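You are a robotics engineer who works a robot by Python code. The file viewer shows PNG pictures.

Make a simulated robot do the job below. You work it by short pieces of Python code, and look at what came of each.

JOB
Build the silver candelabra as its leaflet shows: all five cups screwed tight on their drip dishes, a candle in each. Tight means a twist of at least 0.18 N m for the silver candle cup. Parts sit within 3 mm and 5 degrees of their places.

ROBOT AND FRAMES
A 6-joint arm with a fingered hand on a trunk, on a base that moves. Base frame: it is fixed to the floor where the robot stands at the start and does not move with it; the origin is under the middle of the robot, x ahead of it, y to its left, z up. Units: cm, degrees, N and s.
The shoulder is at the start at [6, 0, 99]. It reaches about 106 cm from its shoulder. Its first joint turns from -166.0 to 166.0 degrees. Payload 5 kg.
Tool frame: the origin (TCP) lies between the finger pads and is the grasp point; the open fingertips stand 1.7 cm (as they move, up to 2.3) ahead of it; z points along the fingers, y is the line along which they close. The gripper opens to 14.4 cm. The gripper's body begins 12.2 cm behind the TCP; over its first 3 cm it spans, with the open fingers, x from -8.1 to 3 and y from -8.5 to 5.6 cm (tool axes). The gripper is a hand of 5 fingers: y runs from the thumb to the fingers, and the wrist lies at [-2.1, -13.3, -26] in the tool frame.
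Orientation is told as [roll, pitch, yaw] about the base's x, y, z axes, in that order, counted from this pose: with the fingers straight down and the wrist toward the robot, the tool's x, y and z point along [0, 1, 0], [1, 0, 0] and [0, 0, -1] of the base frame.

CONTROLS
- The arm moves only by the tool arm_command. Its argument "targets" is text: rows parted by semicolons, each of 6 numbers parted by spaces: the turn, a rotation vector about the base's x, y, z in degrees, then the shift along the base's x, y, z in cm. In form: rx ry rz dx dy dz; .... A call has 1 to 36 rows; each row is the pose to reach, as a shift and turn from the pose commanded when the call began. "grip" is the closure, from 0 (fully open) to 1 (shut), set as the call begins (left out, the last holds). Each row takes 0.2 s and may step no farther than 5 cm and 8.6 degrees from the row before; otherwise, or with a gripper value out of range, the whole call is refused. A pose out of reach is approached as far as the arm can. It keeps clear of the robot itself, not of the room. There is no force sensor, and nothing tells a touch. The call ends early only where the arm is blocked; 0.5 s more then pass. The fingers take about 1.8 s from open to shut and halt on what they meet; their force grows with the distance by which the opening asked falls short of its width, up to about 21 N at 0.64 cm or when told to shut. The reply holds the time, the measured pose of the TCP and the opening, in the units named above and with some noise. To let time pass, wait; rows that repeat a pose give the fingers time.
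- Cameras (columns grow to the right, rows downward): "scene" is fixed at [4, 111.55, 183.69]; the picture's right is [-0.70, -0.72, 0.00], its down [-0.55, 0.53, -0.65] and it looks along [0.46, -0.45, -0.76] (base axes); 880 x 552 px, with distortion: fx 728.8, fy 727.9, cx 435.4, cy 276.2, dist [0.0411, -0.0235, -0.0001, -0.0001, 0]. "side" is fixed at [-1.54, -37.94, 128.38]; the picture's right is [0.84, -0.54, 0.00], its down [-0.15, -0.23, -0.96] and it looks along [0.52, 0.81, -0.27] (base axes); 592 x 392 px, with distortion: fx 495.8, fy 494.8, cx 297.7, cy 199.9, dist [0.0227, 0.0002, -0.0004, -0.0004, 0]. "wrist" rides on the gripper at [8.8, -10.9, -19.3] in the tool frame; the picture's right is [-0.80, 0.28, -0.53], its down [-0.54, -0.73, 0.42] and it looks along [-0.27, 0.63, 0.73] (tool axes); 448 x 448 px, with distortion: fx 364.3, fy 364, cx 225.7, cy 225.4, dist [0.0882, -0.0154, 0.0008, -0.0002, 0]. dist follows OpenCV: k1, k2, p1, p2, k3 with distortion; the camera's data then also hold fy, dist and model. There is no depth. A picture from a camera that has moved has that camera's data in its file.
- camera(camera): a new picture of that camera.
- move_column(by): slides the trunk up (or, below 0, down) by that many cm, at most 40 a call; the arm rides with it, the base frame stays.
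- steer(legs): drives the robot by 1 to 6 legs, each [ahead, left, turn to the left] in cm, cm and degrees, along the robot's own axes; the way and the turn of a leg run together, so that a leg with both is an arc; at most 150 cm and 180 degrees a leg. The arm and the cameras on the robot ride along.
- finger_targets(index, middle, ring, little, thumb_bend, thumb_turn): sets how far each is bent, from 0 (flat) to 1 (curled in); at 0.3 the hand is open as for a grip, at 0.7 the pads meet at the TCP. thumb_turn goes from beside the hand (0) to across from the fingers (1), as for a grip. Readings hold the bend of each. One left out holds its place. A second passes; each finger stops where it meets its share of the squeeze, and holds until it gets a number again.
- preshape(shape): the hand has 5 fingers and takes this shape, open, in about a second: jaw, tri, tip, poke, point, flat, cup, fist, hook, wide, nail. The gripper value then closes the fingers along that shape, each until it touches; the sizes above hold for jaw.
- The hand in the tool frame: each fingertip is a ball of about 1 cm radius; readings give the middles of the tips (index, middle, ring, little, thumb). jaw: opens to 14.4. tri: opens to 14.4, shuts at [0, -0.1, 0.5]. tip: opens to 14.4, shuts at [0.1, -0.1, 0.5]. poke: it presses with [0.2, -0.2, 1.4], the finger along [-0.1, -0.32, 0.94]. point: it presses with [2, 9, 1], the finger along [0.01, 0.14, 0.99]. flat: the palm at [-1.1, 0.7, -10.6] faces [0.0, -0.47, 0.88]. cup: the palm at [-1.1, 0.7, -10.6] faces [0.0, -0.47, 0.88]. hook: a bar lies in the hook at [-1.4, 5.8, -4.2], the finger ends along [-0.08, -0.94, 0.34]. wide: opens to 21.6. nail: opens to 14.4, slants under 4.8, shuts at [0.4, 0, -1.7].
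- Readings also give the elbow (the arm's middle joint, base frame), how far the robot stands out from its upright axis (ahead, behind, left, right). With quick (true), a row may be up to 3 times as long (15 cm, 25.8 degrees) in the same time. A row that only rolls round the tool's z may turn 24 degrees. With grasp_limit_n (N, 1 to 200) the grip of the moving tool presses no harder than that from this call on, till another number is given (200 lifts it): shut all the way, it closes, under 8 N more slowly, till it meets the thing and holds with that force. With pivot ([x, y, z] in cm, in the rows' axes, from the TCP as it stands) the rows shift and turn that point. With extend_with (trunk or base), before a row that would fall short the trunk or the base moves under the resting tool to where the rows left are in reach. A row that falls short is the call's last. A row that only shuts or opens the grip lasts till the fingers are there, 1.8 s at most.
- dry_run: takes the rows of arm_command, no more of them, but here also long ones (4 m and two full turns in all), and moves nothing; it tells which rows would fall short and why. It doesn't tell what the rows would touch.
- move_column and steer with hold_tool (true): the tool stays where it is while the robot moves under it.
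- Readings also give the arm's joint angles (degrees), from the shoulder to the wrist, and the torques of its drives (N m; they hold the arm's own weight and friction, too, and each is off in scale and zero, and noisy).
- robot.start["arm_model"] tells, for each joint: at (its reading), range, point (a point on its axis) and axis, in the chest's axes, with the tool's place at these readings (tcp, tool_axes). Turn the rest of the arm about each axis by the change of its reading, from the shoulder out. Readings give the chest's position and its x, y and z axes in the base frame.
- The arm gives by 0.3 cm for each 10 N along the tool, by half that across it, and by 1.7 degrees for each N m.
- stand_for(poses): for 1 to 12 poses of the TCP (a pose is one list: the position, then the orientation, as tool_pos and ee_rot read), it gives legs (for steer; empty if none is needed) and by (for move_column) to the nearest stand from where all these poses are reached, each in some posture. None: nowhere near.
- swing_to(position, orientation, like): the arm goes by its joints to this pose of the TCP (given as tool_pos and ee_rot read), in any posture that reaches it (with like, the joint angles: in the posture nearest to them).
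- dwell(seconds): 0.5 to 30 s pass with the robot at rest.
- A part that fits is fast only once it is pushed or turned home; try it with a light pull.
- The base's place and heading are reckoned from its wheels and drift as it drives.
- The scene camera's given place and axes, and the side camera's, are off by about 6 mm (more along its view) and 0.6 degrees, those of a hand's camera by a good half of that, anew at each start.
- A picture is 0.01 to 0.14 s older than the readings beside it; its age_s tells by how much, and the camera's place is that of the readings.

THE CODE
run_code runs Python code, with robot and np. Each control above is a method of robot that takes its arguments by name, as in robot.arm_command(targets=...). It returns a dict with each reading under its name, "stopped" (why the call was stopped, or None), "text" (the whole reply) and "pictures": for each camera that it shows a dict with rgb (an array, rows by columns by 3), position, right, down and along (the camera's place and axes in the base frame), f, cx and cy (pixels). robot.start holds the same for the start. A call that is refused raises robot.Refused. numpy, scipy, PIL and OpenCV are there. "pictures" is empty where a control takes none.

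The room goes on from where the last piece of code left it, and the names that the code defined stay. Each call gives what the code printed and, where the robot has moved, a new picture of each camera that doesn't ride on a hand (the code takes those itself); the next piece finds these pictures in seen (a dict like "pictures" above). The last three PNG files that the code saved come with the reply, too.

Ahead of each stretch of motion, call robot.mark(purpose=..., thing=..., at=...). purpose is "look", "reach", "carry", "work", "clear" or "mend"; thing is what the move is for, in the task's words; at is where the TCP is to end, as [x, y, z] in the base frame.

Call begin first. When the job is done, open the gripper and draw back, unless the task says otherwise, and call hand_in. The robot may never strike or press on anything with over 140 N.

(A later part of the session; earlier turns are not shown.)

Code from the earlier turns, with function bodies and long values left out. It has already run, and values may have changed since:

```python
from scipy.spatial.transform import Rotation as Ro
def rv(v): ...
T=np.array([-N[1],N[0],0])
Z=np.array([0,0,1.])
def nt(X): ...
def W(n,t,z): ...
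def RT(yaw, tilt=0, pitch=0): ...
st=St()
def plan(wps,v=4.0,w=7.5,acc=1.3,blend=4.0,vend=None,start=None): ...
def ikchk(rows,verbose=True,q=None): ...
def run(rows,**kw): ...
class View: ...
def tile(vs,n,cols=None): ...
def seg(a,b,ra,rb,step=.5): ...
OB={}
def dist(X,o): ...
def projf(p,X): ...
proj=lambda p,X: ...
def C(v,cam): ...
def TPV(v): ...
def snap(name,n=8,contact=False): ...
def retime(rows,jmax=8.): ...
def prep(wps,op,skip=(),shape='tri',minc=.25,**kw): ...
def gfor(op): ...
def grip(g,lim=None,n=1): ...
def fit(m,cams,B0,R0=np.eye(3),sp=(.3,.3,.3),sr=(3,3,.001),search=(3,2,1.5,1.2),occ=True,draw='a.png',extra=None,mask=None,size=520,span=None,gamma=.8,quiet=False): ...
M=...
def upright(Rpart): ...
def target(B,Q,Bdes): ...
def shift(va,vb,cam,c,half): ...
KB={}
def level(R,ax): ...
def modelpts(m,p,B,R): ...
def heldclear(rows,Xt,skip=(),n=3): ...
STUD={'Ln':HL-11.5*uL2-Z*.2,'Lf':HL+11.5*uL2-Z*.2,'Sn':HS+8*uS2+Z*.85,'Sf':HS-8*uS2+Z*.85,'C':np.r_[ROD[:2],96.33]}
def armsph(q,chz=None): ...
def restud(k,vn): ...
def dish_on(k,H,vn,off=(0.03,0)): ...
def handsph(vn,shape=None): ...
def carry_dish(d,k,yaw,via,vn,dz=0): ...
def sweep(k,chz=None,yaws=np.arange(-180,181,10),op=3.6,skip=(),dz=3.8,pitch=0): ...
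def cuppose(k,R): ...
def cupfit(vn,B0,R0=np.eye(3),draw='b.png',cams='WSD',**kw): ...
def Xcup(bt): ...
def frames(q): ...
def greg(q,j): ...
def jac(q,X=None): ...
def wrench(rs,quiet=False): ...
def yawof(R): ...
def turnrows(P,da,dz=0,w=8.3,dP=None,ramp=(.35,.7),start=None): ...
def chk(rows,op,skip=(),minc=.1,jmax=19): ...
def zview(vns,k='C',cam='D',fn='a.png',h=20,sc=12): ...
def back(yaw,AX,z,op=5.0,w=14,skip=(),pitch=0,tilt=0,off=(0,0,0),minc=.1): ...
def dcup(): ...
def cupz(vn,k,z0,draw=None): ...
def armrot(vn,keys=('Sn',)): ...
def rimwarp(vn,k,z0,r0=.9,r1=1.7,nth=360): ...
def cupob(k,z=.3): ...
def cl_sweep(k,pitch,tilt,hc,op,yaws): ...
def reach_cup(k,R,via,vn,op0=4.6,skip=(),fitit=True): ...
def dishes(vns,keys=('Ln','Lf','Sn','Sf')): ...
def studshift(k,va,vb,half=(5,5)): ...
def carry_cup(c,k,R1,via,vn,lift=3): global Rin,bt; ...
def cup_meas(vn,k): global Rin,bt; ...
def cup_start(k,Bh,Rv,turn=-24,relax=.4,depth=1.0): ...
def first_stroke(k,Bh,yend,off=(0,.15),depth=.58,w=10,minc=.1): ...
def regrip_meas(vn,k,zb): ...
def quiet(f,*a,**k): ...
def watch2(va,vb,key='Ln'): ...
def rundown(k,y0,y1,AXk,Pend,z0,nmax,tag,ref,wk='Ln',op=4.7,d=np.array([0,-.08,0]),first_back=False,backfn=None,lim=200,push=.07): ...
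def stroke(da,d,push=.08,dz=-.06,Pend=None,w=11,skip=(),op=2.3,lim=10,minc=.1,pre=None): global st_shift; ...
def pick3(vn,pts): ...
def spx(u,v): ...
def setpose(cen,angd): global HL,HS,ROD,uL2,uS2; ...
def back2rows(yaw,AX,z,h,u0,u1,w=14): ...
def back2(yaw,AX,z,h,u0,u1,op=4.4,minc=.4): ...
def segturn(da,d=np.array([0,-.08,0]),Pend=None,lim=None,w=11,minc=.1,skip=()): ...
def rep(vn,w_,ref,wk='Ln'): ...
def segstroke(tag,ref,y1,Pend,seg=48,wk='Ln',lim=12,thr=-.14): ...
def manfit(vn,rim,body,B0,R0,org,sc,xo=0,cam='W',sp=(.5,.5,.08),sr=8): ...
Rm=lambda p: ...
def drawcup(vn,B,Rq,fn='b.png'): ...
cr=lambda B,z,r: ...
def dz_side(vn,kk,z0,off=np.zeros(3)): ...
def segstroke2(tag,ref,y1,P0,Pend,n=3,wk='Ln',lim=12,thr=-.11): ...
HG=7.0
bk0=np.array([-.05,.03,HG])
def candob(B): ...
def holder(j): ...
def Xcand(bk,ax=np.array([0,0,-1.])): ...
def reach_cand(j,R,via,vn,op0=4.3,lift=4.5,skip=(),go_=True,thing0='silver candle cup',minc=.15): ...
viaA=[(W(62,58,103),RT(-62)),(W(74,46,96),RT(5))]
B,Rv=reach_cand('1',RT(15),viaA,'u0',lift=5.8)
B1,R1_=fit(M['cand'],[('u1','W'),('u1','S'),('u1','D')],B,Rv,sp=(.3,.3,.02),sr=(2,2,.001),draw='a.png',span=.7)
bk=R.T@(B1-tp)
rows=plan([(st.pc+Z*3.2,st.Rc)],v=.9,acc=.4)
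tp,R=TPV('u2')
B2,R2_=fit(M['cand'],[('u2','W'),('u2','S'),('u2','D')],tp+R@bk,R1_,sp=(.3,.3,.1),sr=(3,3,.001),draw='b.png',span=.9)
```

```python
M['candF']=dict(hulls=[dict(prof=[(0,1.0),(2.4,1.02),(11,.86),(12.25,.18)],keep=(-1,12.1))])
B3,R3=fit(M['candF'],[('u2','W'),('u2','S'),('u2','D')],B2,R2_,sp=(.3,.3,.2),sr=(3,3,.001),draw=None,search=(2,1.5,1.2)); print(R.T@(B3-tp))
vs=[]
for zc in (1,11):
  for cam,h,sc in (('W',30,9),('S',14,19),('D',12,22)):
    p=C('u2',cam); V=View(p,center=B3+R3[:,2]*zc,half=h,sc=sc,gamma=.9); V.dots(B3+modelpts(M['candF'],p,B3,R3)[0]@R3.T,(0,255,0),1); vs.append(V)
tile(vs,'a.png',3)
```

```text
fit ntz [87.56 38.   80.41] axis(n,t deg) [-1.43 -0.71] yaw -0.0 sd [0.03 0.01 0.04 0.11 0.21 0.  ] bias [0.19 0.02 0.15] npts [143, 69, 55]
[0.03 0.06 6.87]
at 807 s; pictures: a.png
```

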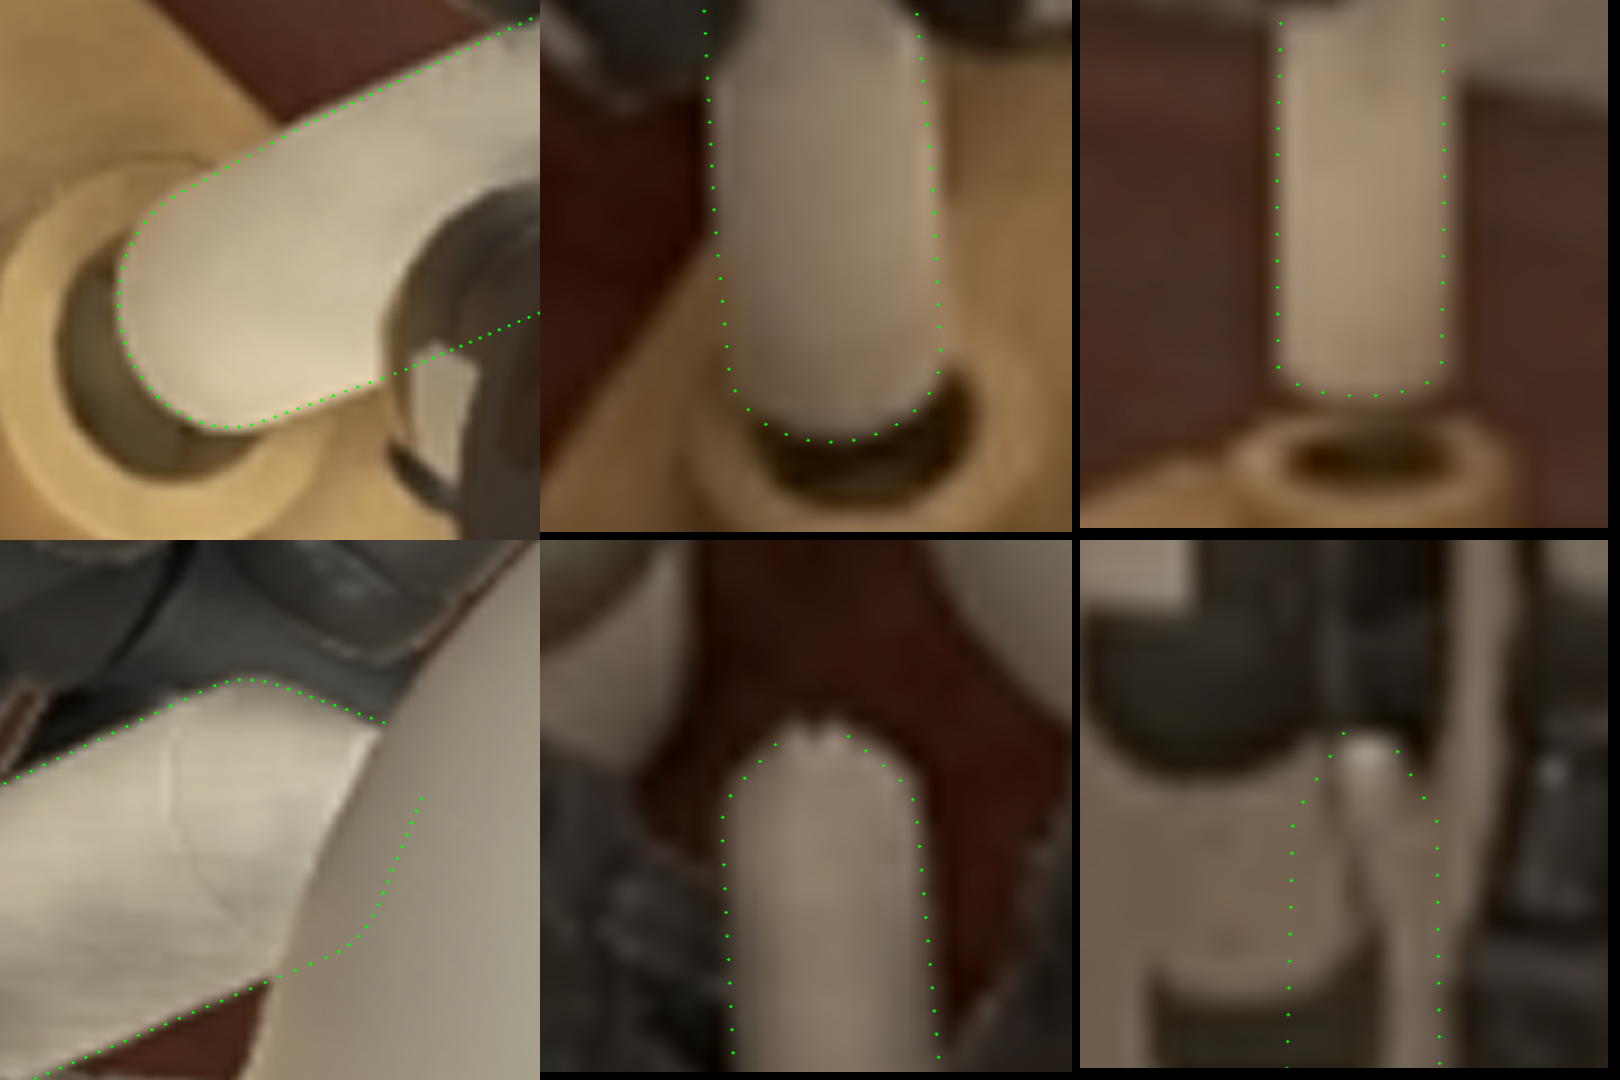

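```python
bk=R.T@(B3-tp); Rk=R.T@R3
def cand_meas(vn,kk,draw='b.png',full=True):
    global bk,Rk
    snap(vn); tp,R=TPV(vn); X=STUD[kk]+Z*.3; B0=tp+R@bk; R0=R@Rk
    exc=np.vstack([seg(X+Z*1.5,X+Z*2.5,1.55,1.55,.5)])
    msk=None if full else (lambda c,L,uv:L[:,2]>X[2]+4.3-B0[2])
    B,Rv=fit(M['candF'],[(vn,c) for c in 'WSD'],B0,R0,sp=(.3,.3,.15),sr=(2,2,.001),search=(2.5,2,1.5,1.2),draw=True,span=.75,mask=msk,quiet=True); v1=fit.vs
    ex=seg(B+Rv[:,2]*.6,B+Rv[:,2]*11.5,1.12,1.0,.3)
    Bc,_=fit(M['cup'],[(vn,c) for c in 'WSD'],X+OFF.get(kk,0),sp=(.3,.3,.05),sr=(.01,.01,.001),search=(2,1.5,1.2),extra=ex,draw=True,span=1.2,quiet=True); v2=fit.vs
    if draw: tile(v1+v2,draw,3)
    bk=R.T@(B-tp); Rk=R.T@Rv
    print(vn,'candle rel cup',nt(B-Bc),'above rim',round(B[2]-Bc[2]-3.85,2),'axis',np.degrees(nt(Rv[:,2])[:2]),'cup rel',nt(Bc-X),'in tool',bk)
    return B,Rv,Bc
OFF={}
def carry_cand(j,kk,yaw,via,vn,lift=0,go_=True):
    OB['k'+j]=holder(j)
    R1=level(RT(yaw),Rk[:,2]); p1=STUD[kk]+OFF.get(kk,0)+Z*4.75-R1@bk+T*.1
    wps=([(st.pc+Z*lift,st.Rc,1.2)] if lift else [])+via+[(p1+Z*2.0,R1),(p1,R1,1.0)]
    rows,ok=prep(wps,1.2,blend=3,v=3.8); hc=heldclear(rows[(3 if lift else 0):],Xcand(bk,Rk[:,2]),skip=('board','table')+(('k'+j,) if lift else ())); print(hc)
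    Q=ikchk(rows,False); print('arm clear',min((np.min([dist(armsph(q)[:,:3],o) for k2 in OB if k2[0] in 'Ks' and k2!='stack' for o in OB[k2]],0)-armsph(q)[:,3]).min() for q in Q).round(1))
    if not ok or hc[0][0]<.3: raise RuntimeError('guard')
    if not go_: return rows
    robot.mark(purpose='carry',thing='candle',at=[float(x) for x in p1])
    run(rows); wrench([st.r]); return cand_meas(vn,kk)
Bk,Rv,Bc=carry_cand('1','Lf',30,[(W(82,40,92),RT(18)),(W(77,50,103.5),RT(25)),(W(74,62,106),RT(30))],'u3')
```

```text
rows 18 qmin [-52.16  10.38   0.    85.   -15.19  32.94 -48.52] qmax [-15.    33.3    0.    95.33  16.87  49.54  -8.19] maxstep 6.0 err 0.01
  clear [(0.59, 'shelf', 'palm', 4), (4.58, 'cC', 'thumbtip', 11), (4.76, 'k2', 'little', 0), (6.03, 'cLf', 'indextip', 17)]
  OK
[(0.48, 'cLf', 17), (1.48, 'k1', 0), (1.87, 'cSf', 9)]
arm clear 3.9
t 810.8 stopped None ntz [ 69.44  73.58 102.14] err [-0.12 -0.08  0.06] rot err [ 0.32  0.01 -0.1 ] open 0.96 bend [0.69, 0.69, 1.0, 1.0, 0.66, 1.0]
  tips [[1.17, 1.24, 0.65], [-1.31, 1.25, 0.54], [-3.64, -0.6, -9.27], [-5.36, -0.75, -10.04], [0.0, -1.78, 0.48]]
  q [-51.6, 13.7, 0.0, 91.4, -13.6, 45.6, -9.0] tau [0.79, -25.24, -0.09, -20.72, 0.11, -1.62, 0.27]
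  dtau [ 0.22  0.11 -0.47  0.11 -0.06 -0.04] F [0.2 0.2 0.3] M [0.03 0.04 0.09] sdFz,Mz 0.5 0.056
u3 candle rel cup [-0.14 -0.04  4.37] above rim 0.52 axis [1.18 0.58] cup rel [-0.03  0.02  0.17] in tool [ 0.02 -0.08  6.84]
at 811 s; pictures: scene, side, b.png
```

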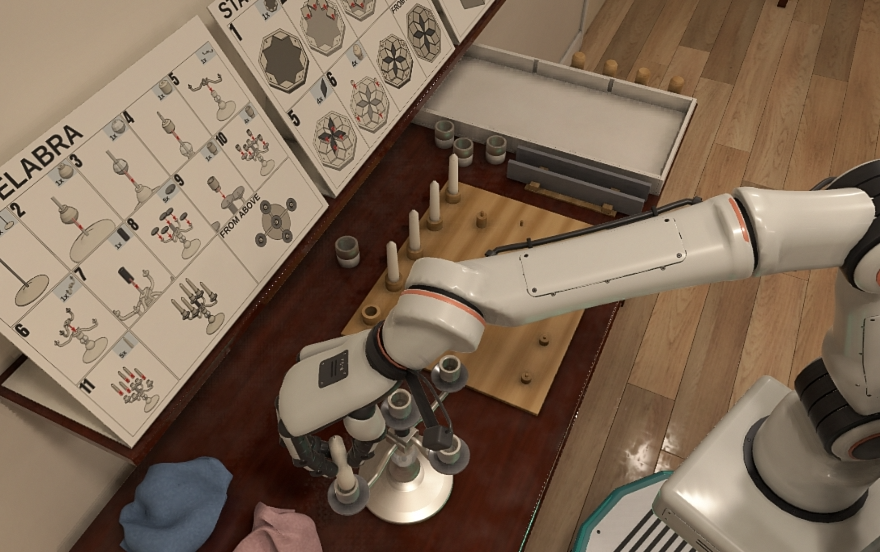

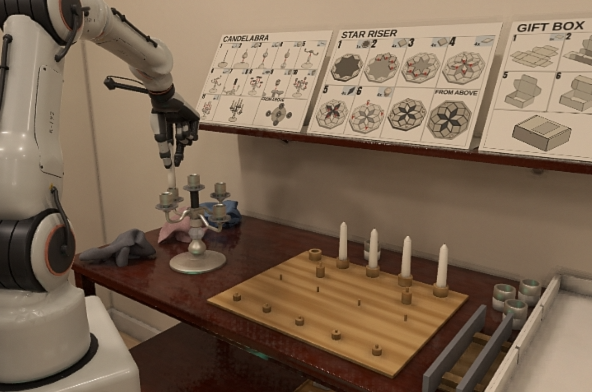

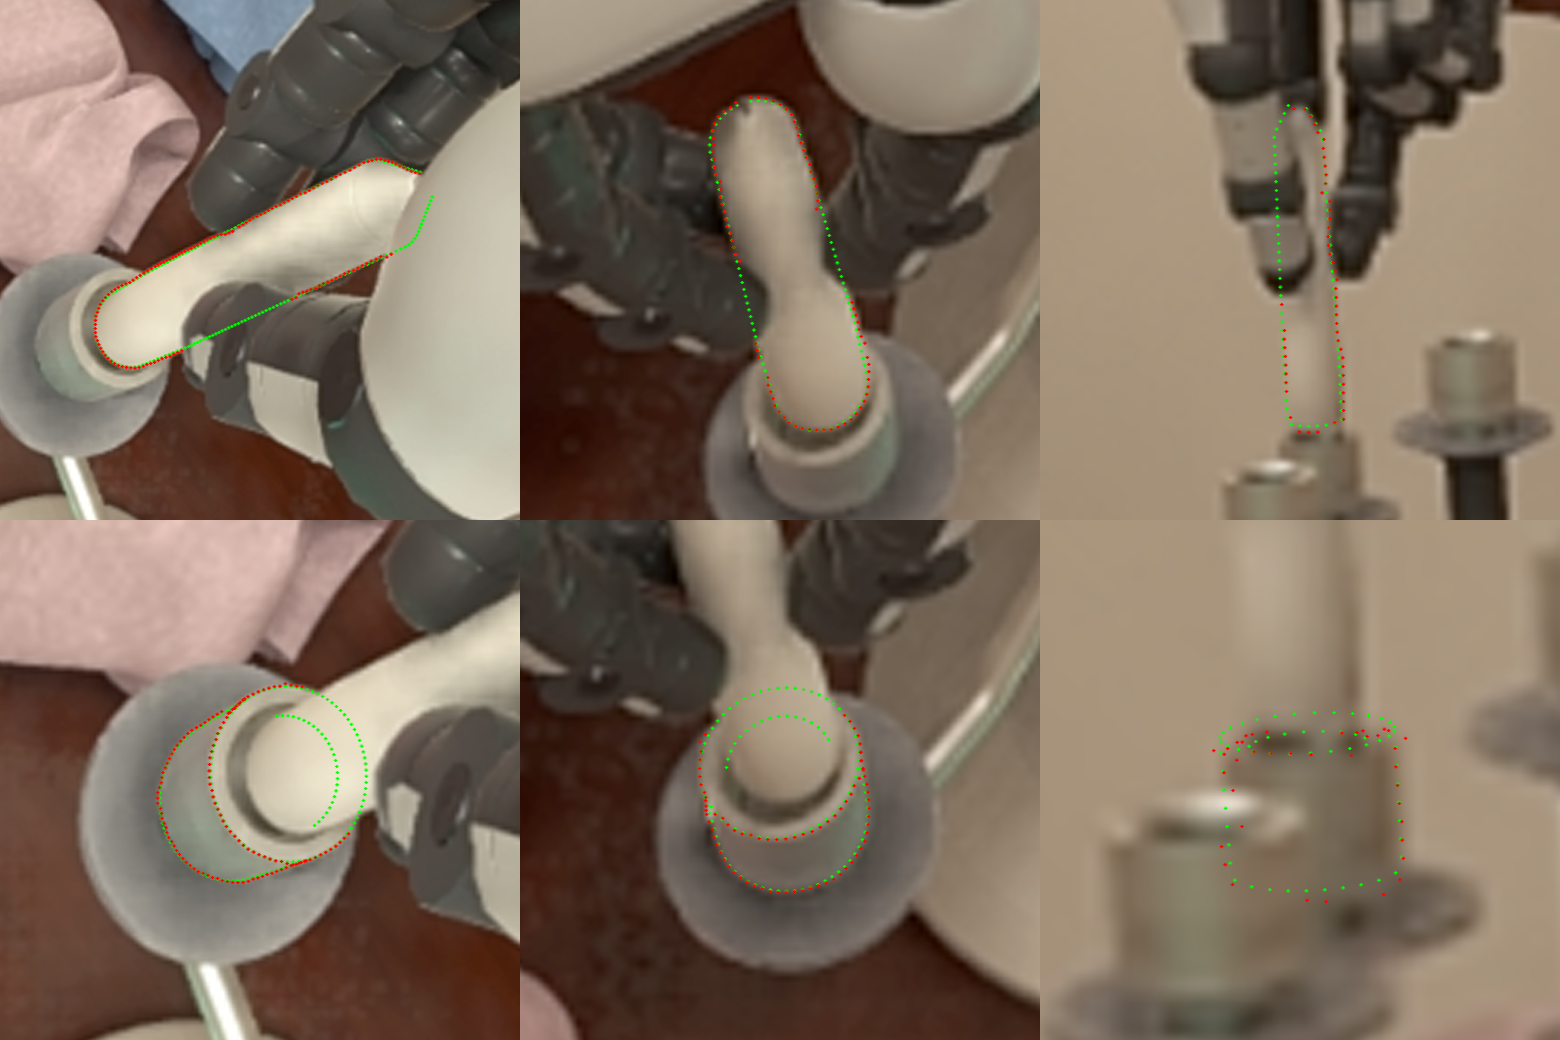

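```python
def cand_in(kk,Bk,Rv,Bc,depth=1.4,relax=.3):
    Q=rv(Ro.from_matrix(upright(Rv)).as_rotvec(degrees=True)*.8); e=st.p-st.pc; e[2]=0
    top=Bc+Z*3.85+relax*e
    pa,Ra=target(Bk,Q,top+Z*.25); pb=pa-Z*(.25+depth)
    rows=plan([(pa,Ra,.3),(pb,Ra,.42)],w=1.5,acc=.4,blend=.05); chk(rows,1.2)
    robot.mark(purpose='carry',thing='candle',at=[float(x) for x in pb]); run(rows); return wrench([st.r])
def cand_z(vn,kk,draw='b.png'):
    snap(vn); tp,R=TPV(vn); X=STUD[kk]+Z*.3; B0=tp+R@bk
    msk=lambda c,L,uv:L[:,2]>X[2]+4.6-B0[2]
    B,Rv=fit(M['candF'],[(vn,c) for c in 'WSD'],B0,R@Rk,sp=(.3,.3,.3),sr=(2,2,.001),search=(2.5,2,1.5,1.2),draw=draw,span=.75,mask=msk,quiet=True)
    print(vn,'bottom rel flange',nt(B-STUD[kk]),'by hand',round(B0[2]-STUD[kk][2],2),'axis',np.degrees(nt(Rv[:,2])[:2]),'in tool',R.T@(B-tp)); return B,Rv
w_=cand_in('Lf',Bk,Rv,Bc); cand_z('u4','Lf'); print(watch2('u3','u4','Ln'))
```

```text
rows 14 qmin [-51.91  13.7    0.    90.72 -14.45  41.12  -9.  ] qmax [-51.6   14.49   0.    93.77 -13.56  45.74  -6.85] maxstep 0.8 err 0.0
  clear [(4.15, 'cLf', 'indextip', 13), (7.03, 'dishC', 'thumbtip', 13), (7.07, 'cC', 'thumb', 13)]
t 814.1 stopped None ntz [ 69.45  73.49 100.16] err [-0.1  -0.13 -0.01] rot err [0.22 0.13 0.  ] open 0.92 bend [0.69, 0.69, 1.0, 1.0, 0.66, 1.0]
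  tips [[1.2, 1.15, 0.53], [-1.31, 1.25, 0.54], [-3.64, -0.6, -9.27], [-5.36, -0.75, -10.04], [0.0, -1.78, 0.48]]
  q [-51.6, 13.5, 0.0, 94.7, -12.7, 40.9, -7.4] tau [0.73, -25.71, -0.01, -20.33, 0.02, -1.56, 0.29]
  dtau [ 0.16 -0.57 -0.22  0.04  0.05 -0.02] F [-0.6 -0.4  0.9] M [0.02 0.01 0.03] sdFz,Mz 0.5 0.058
u4 bottom rel flange [-0.07  0.06  3.02] by hand 2.92 axis [-0.65 -0.78] in tool [ 0.1  -0.01  6.73]
[ 0.   -0.    0.02 -0.03]
at 814 s; pictures: scene, side, b.png
```

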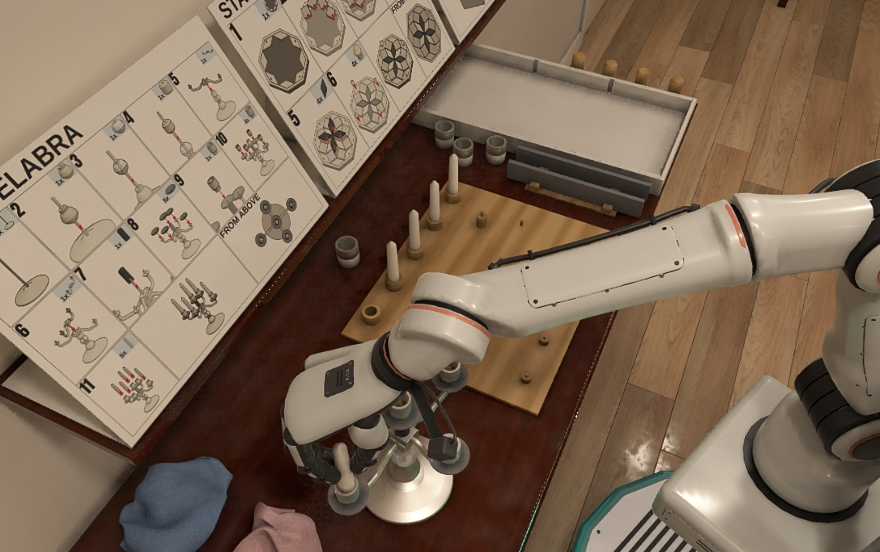

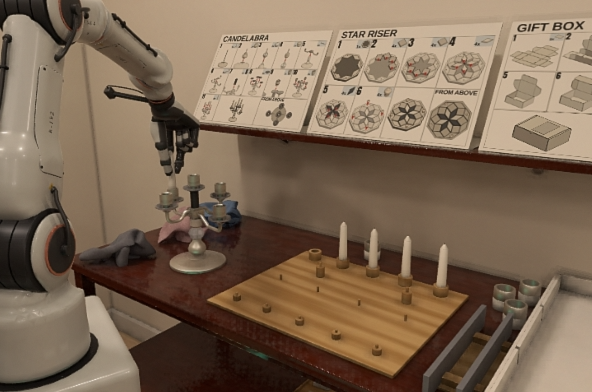

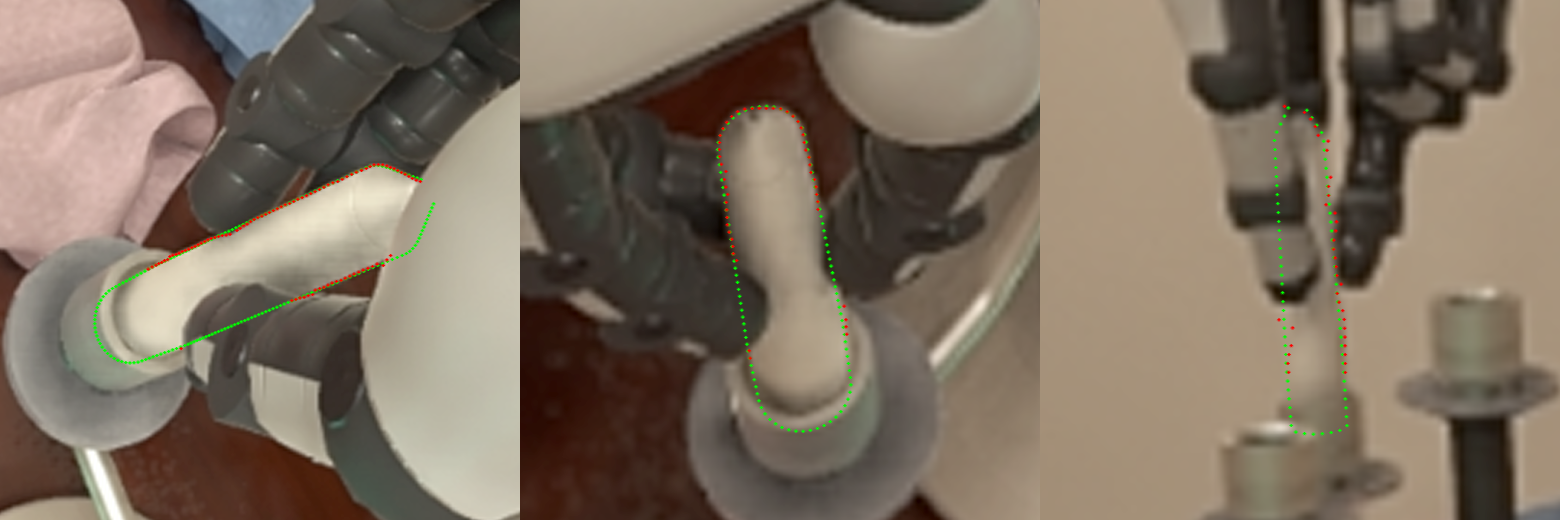

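```python
def dz_move(d,v=.3,**kw):
    n=max(1,int(np.ceil(abs(d)/v))); p0=st.pc.copy(); quiet(run,[(p0+Z*d*(i+1)/n,st.Rc) for i in range(n)],**kw); w=wrench([st.r],True)
    print('t',st.r['time'],'zc',round(st.pc[2],2),'z',round(st.p[2],2),'F',np.round(nt(w[:3]),1),'open',st.r['opening'],'tipz',[x[2] for x in st.r['fingertips']],st.r['stopped']); return w
robot.mark(purpose='work',thing='candle',at=[float(x) for x in st.pc-Z*.9])
w_=dz_move(-.7); cand_z('u5','Lf',None); print(watch2('u3','u5','Ln'))
```

```text
t 814.9 zc 99.47 z 99.64 F [-0.3  0.3  0.6] open 0.92 tipz [0.53, 0.54, -9.27, -10.04, 0.48] None
u5 bottom rel flange [-0.02  0.09  2.28] by hand 2.25 axis [-0.22 -0.38] in tool [ 0.04 -0.02  6.81]
[ 0.   -0.    0.03 -0.02]
at 815 s; pictures: scene, side
```

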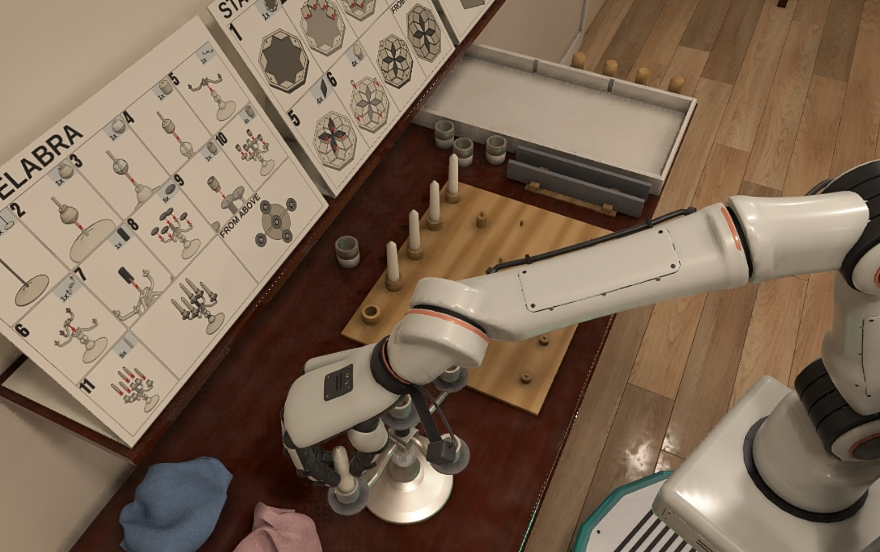

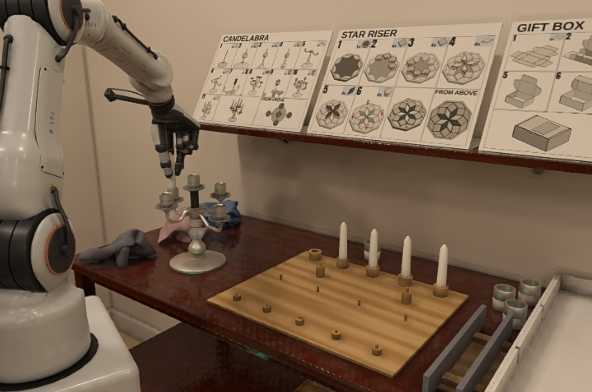

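```python
for i in range(4):
    w_=dz_move(-.3); cand_z('u6_%d'%i,'Lf',None); ar=watch2('u3','u6_%d'%i,'Ln'); print(ar)
    if w_[2]<-4 or np.abs(ar).max()>.15: break
```

```text
t 815.9 zc 99.17 z 99.5 F [-0.1  0.  -2.8] open 0.89 tipz [0.53, 0.54, -9.27, -10.04, 0.48] None
u6_0 bottom rel flange [0.02 0.03 2.13] by hand 2.1 axis [-0.17 -0.2 ] in tool [ 0.03 -0.05  6.81]
[ 0.   -0.    0.03 -0.02]
t 816.5 zc 98.87 z 99.43 F [-0.8  0.3 -6.1] open 0.98 tipz [0.53, 0.5, -9.27, -10.04, 0.41] None
u6_1 bottom rel flange [0.01 0.1  2.08] by hand 1.95 axis [-0.24 -0.25] in tool [ 0.05 -0.01  6.71]
[-0.   -0.    0.03 -0.03]
at 816 s; pictures: scene, side
```

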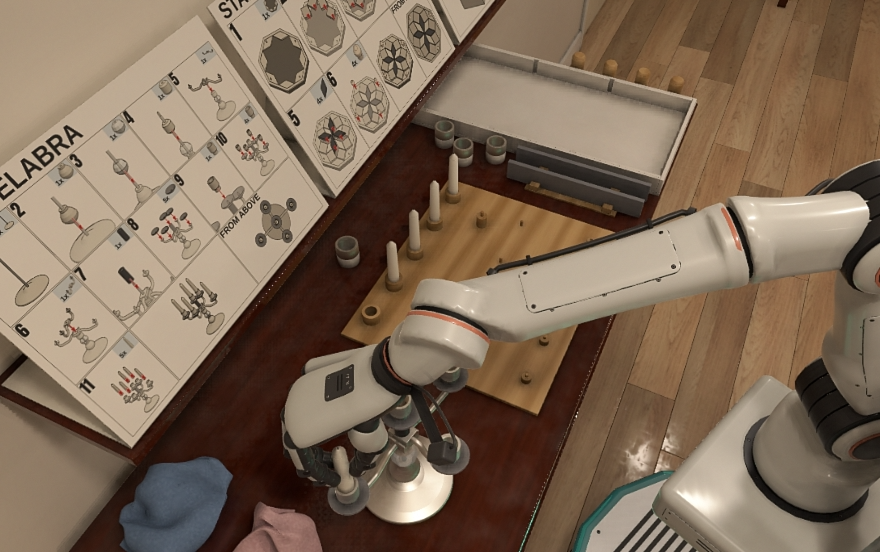

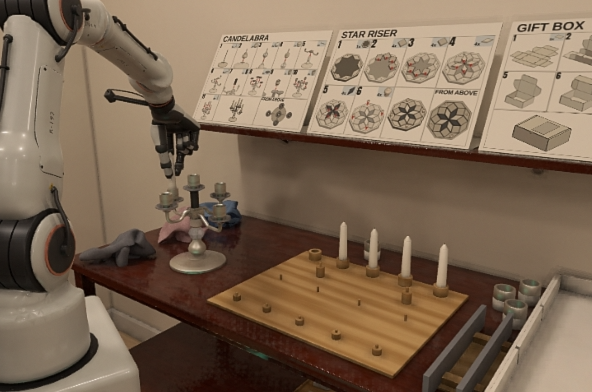

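```python
w_=dz_move(-.3); cand_z('u7','Lf',None); print(watch2('u3','u7','Ln'),watch2('u3','u7','Sn'))
```

```text
t 816.8 zc 98.57 z 99.4 F [  0.1   1.4 -11.2] open 0.99 tipz [0.53, 0.5, -9.27, -10.04, 0.42] None
u7 bottom rel flange [0.04 0.1  2.04] by hand 1.85 axis [-0.21 -0.21] in tool [ 0.06 -0.05  6.66]
[ 0.   -0.    0.03 -0.02] [ 0.   -0.   -0.01 -0.01]
at 817 s; pictures: scene, side
```

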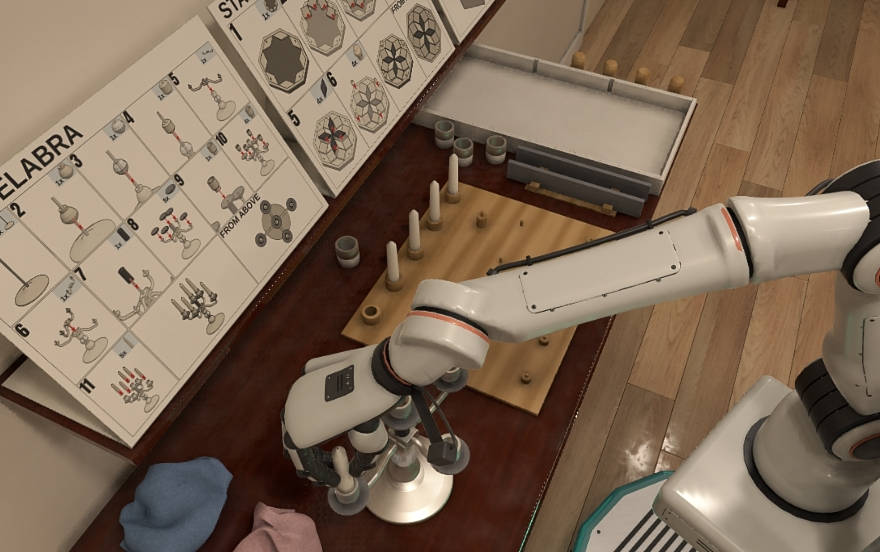

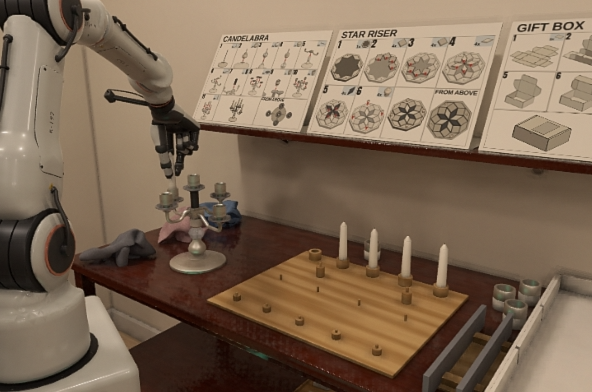

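```python
w_=dz_move(1.05,v=.4); cand_z('u8','Lf',None); print(watch2('u3','u8','Ln'))
def tipshift(va,vb,kk,cam='S'):
    X=STUD[kk]+Z*13.6; return shift(va,vb,cam,proj(C(va,cam),X),(9,9))[0]
for v in ('u5','u6_0','u6_1','u8'): print(v,tipshift('u7',v,'Lf'),tipshift('u7',v,'Lf','D'))
```

```text
t 817.7 zc 99.62 z 99.7 F [-0.2 -0.2  0.1] open 0.96 tipz [0.53, 0.5, -9.27, -10.04, 0.42] None
u8 bottom rel flange [-0.04 -0.02  2.34] by hand 2.32 axis [0.21 0.12] in tool [ 0.04 -0.05  6.83]
[ 0.   -0.    0.03 -0.02]
u5 [ 0.32 -0.35] [-0.04 -0.52]
u6_0 [ 0.19 -0.24] [ 0.05 -0.29]
u6_1 [ 0.14 -0.07] [-0.02 -0.17]
u8 [ 0.02 -1.04] [ 0.1  -0.85]
at 818 s; pictures: scene, side
```

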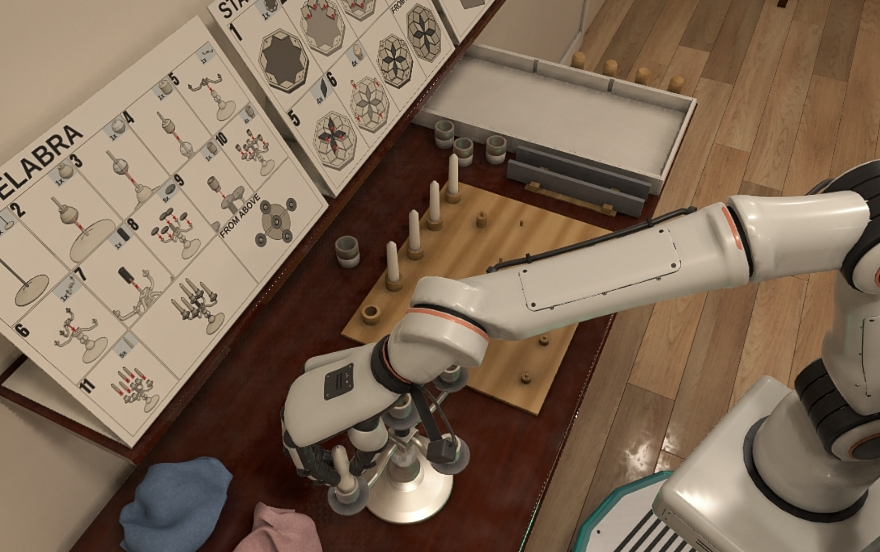

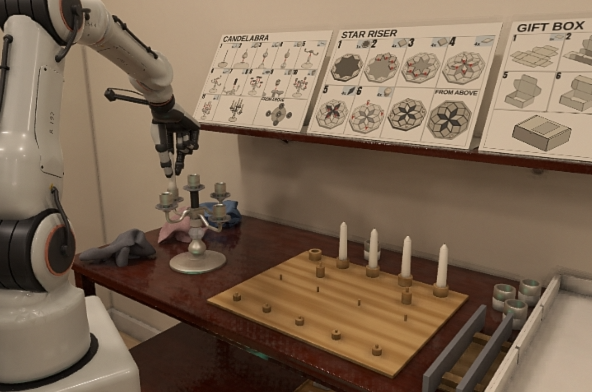

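```python
vs=[]
for vn,kk in (('n5','C'),('n2_0','C'),('n4_0','C'),('u3','Sn'),('o4','Ln'),('n5','Lf')):
    p=C(vn,'W'); B0=STUD[kk]+Z*.3; uv=proj(p,B0+Z*3.85)
    if not(25<uv[0]<423 and 25<uv[1]<423): continue
    B,_=fit(M['rim'],[(vn,'W')],B0,sp=(.3,.3,.001),sr=(.001,.001,.001),draw=None,quiet=True,occ=False,search=(3,2,1.2))
    h=int(np.ptp(projf(p,cr(B,3.85,1.54)),axis=0).max()*.55)
    V=View(p,center=B+Z*3.85,half=h,sc=320/h,gamma=.7)
    V.dots(cr(B,3.85,1.54),(0,255,0),1); V.dots(cr(B,3.62,1.05),(0,255,0),1)
    for d,c in ((1.9,(255,0,0)),(2.2,(255,255,0)),(2.5,(0,128,255))): V.dots(cr(B,3.85-d,1.05),c,1)
    vs.append(V); print(vn,kk)
tile(vs[:6],'a.png',3)
```

```text
n5 C
n2_0 C
n4_0 C
o4 Ln
n5 Lf
at 818 s; pictures: a.png
```

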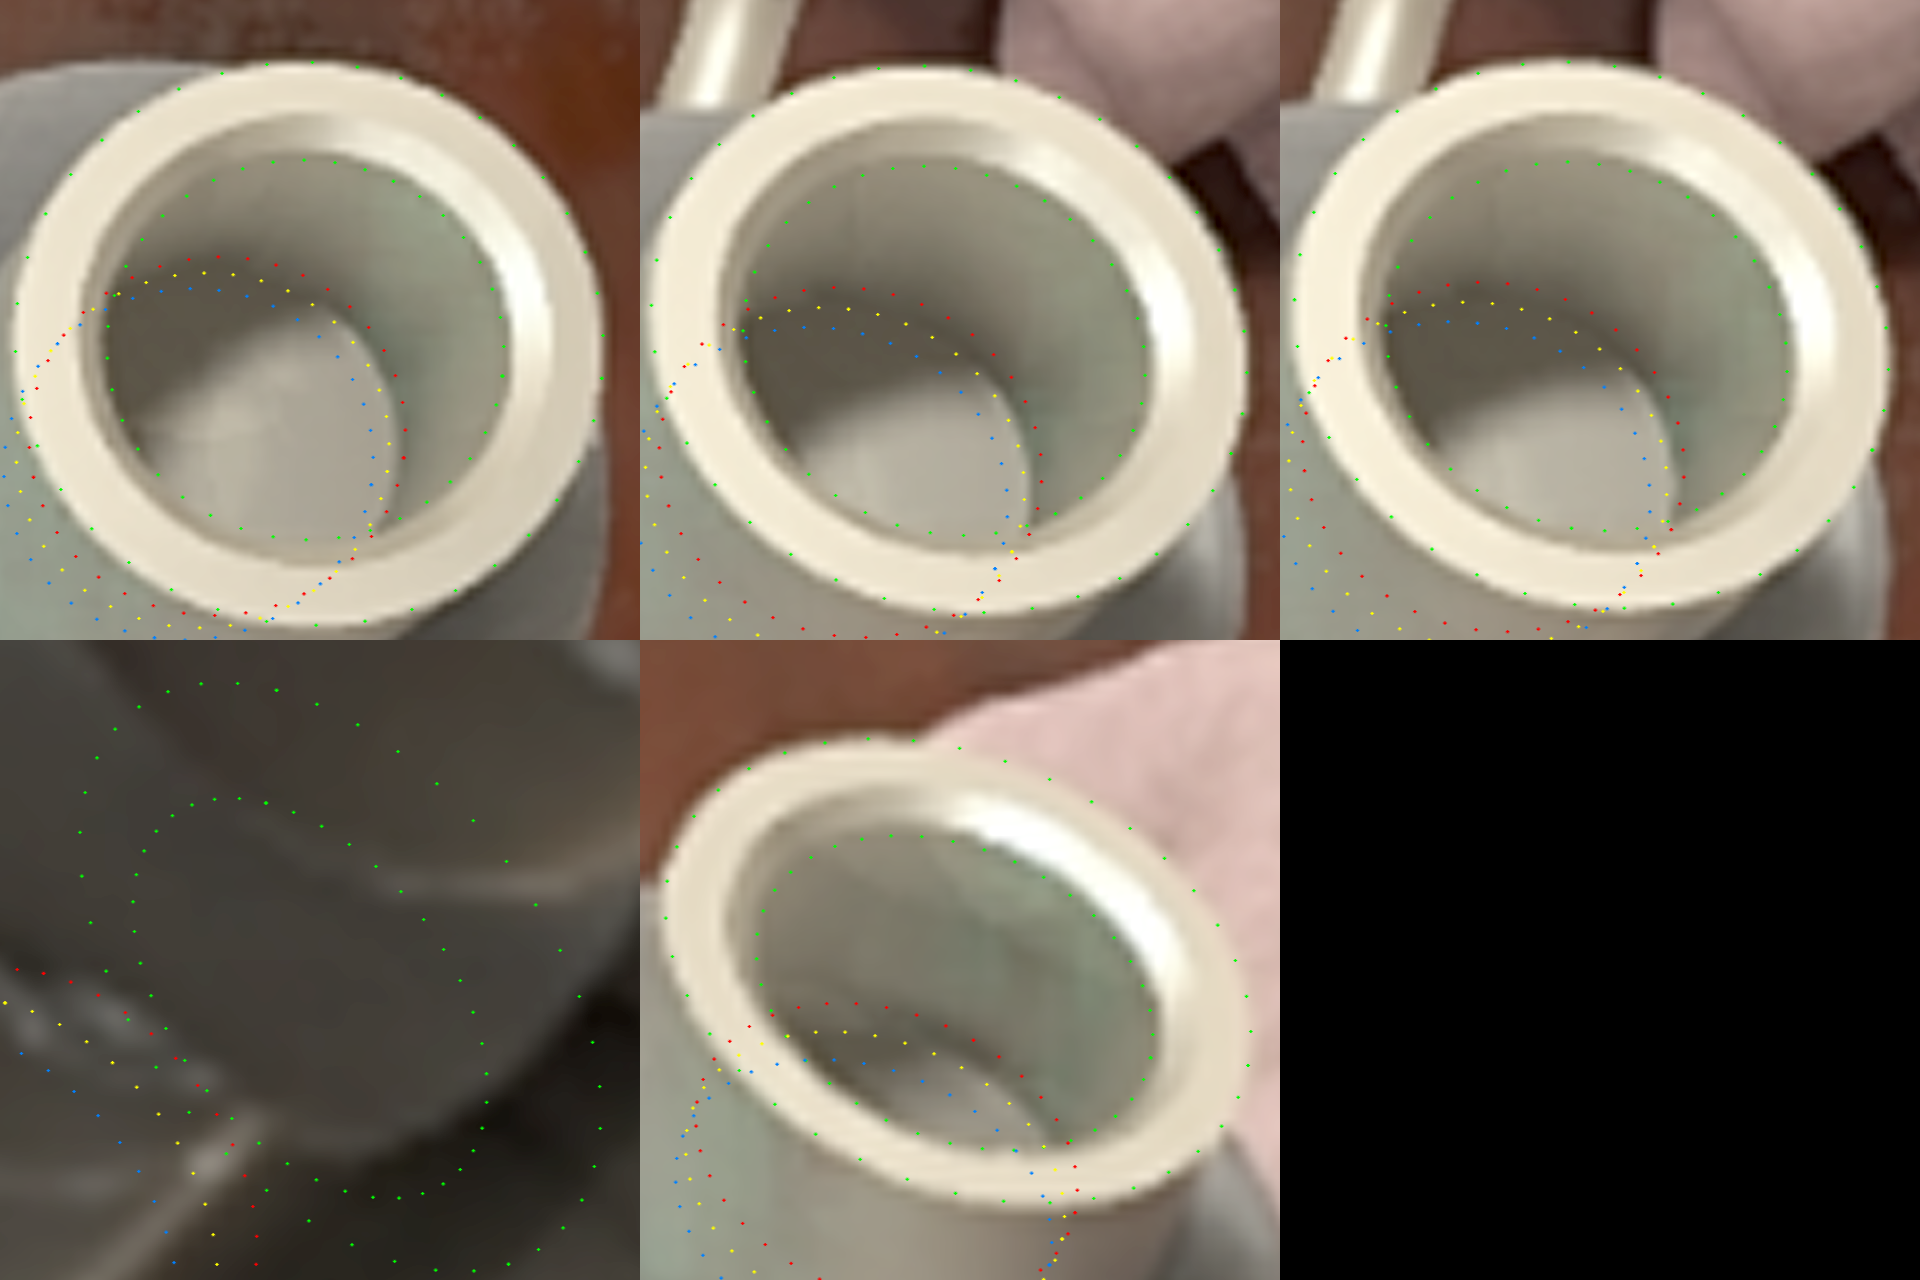

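```python
robot.mark(purpose='work',thing='candle',at=[float(x) for x in st.pc-Z*.4])
w_=dz_move(-.42,v=.25)
def reach_cand2(j,R,via,vn,op0=3.5,out=(3.6,3.0),go_=True,minc=.15):
    pg=np.r_[KB[j][:2],77.0]-R@bk0+T*.17; x=R[:,0]
    r0=[(st.pc+Z*.03,st.Rc),(st.pc+Z*.1,st.Rc)]
    p_out=st.pc-st.Rc[:,0]*out[0]+Z*out[1]
    wps=[(st.pc+Z*1.2-st.Rc[:,0]*.4,st.Rc,1.2),(p_out,st.Rc,2.2)]+via+[(pg+x*5+Z*5.2,R),(pg+Z*4.0,R,2.0),(pg,R,1.1)]
    rows=plan(wps,blend=2.5,start=r0[-1],v=3.8); rows=retime(r0+rows); chk(rows,op0,minc=minc,jmax=11)
    Q=ikchk(rows,False); print('arm clear',min((np.min([dist(armsph(q)[:,:3],o) for kk in OB if kk[0] in 'Ks' and kk!='stack' for o in OB[kk]],0)-armsph(q)[:,3]).min() for q in Q).round(1))
    if not go_: return rows
    robot.mark(purpose='clear',thing='candle',at=[float(x) for x in p_out])
    robot.mark(purpose='reach',thing='candle',at=[float(x) for x in pg])
    run(rows,grip=gfor(op0)); snap(vn); tp,R=TPV(vn)
    B,Rv=fit(M['cand'],[(vn,'W'),(vn,'S'),(vn,'D')],KB[j],sp=(.3,.3,.02),sr=(1,1,.001),draw='b.png',span=.7,quiet=True); print('in tool at grip height',R.T@(B+Rv[:,2]*HG-tp)); return B,Rv
OB['KLf']=candob(STUD['Lf']+Z*2.05)
viaB=[(W(75,60,103),RT(25)),(W(80,44,96),RT(15))]
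rows=reach_cand2('2',RT(12),viaB,'v0',go_=False)
```

```text
t 818.6 zc 99.2 z 99.43 F [-0.7 -0.4 -1. ] open 0.95 tipz [0.52, 0.5, -9.27, -10.04, 0.42] None
rows 24 qmin [-51.91  11.8    0.    82.25 -13.28  32.67 -56.19] qmax [-7.63 37.6   0.   96.77 22.85 44.4  -6.34] maxstep 4.0 err 0.01
  clear [(0.55, 'shelf', 'palm', 13), (0.79, 'KLf', 'thumbtip', 0), (0.93, 'k2', 'thumbtip', 23)]
arm clear 4.1
at 819 s; pictures: scene, side
```

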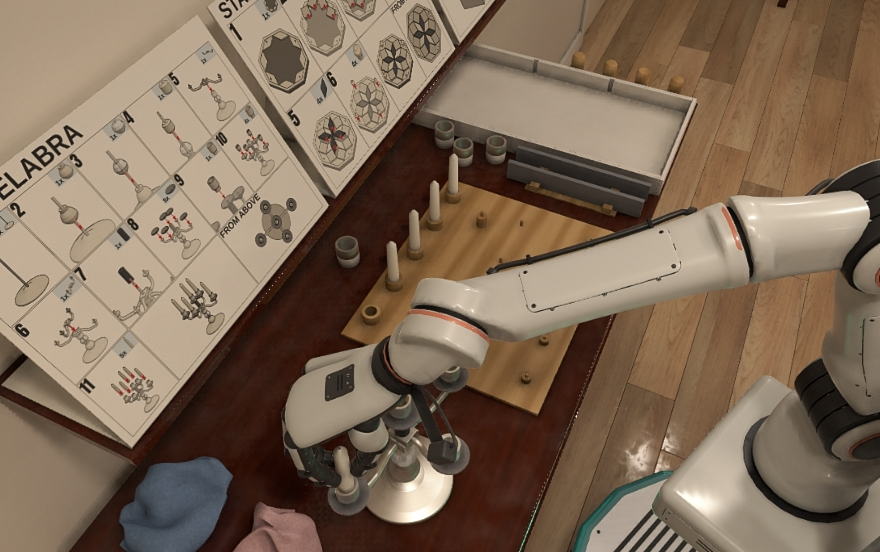

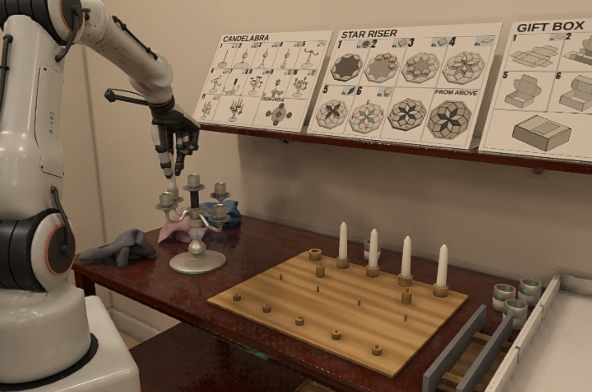

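```python
viaB=[(W(75,60,103),RT(25)),(W(78.5,44,94.5),RT(15))]
B,Rv=reach_cand2('2',RT(12),viaB,'v0',minc=.5)
def placed(vn,kk,draw='a.png',z0=2.1):
    X=STUD[kk]+Z*z0; msk=lambda c,L,uv:L[:,2]>2.6
    ex=[seg(STUD[o]+Z*2.5,STUD[o]+Z*14,1.2,1.0,.3) for o in STUD if 'K'+o in OB and o!=kk]+[seg(STUD[o]+Z*2,STUD[o]+Z*3,1.8,1.8,.5) for o in STUD if o!=kk]
    B,Rv=fit(M['candF'],[(vn,c) for c in 'SD'],X,sp=(.1,.1,.3),sr=(3,3,.001),search=(2.5,2,1.5,1.2),draw=draw,span=.75,mask=msk,quiet=True,extra=np.vstack(ex))
    print(kk,'bottom rel flange',nt(B-STUD[kk]),'axis',np.degrees(nt(Rv[:,2])[:2])); return B,Rv
placed('v0','Lf')
```

```text
rows 24 qmin [-51.91  11.67   0.    82.25 -13.28  32.67 -56.19] qmax [ -7.63  37.6    0.   100.44  22.85  44.37  -6.34] maxstep 4.3 err 0.01
  clear [(0.79, 'KLf', 'thumbtip', 0), (0.93, 'k2', 'thumbtip', 23), (1.69, 'cC', 'thumbtip', 6)]
arm clear 4.1
t 824.9 stopped None ntz [87.63 29.05 83.98] err [ 0.07 -0.12 -0.02] rot err [0.25 0.26 0.1 ] open 3.48 bend [0.61, 0.61, 0.95, 0.96, 0.61, 1.0]
  tips [[1.2, 2.7, 0.43], [-1.32, 2.68, 0.54], [-3.49, -0.96, -7.9], [-5.18, -1.22, -8.77], [0.01, -2.79, 0.36]]
  q [-7.3, 37.4, 0.0, 83.2, 23.2, 33.4, -57.0] tau [0.57, -32.34, -0.1, -18.97, 0.86, -0.54, 0.31]
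in tool at grip height [-0.08 -0.01  0.01]
Lf bottom rel flange [ 0.04 -0.03  2.04] axis [0.15 0.05]
at 825 s; pictures: scene, side, b.png, a.png
```

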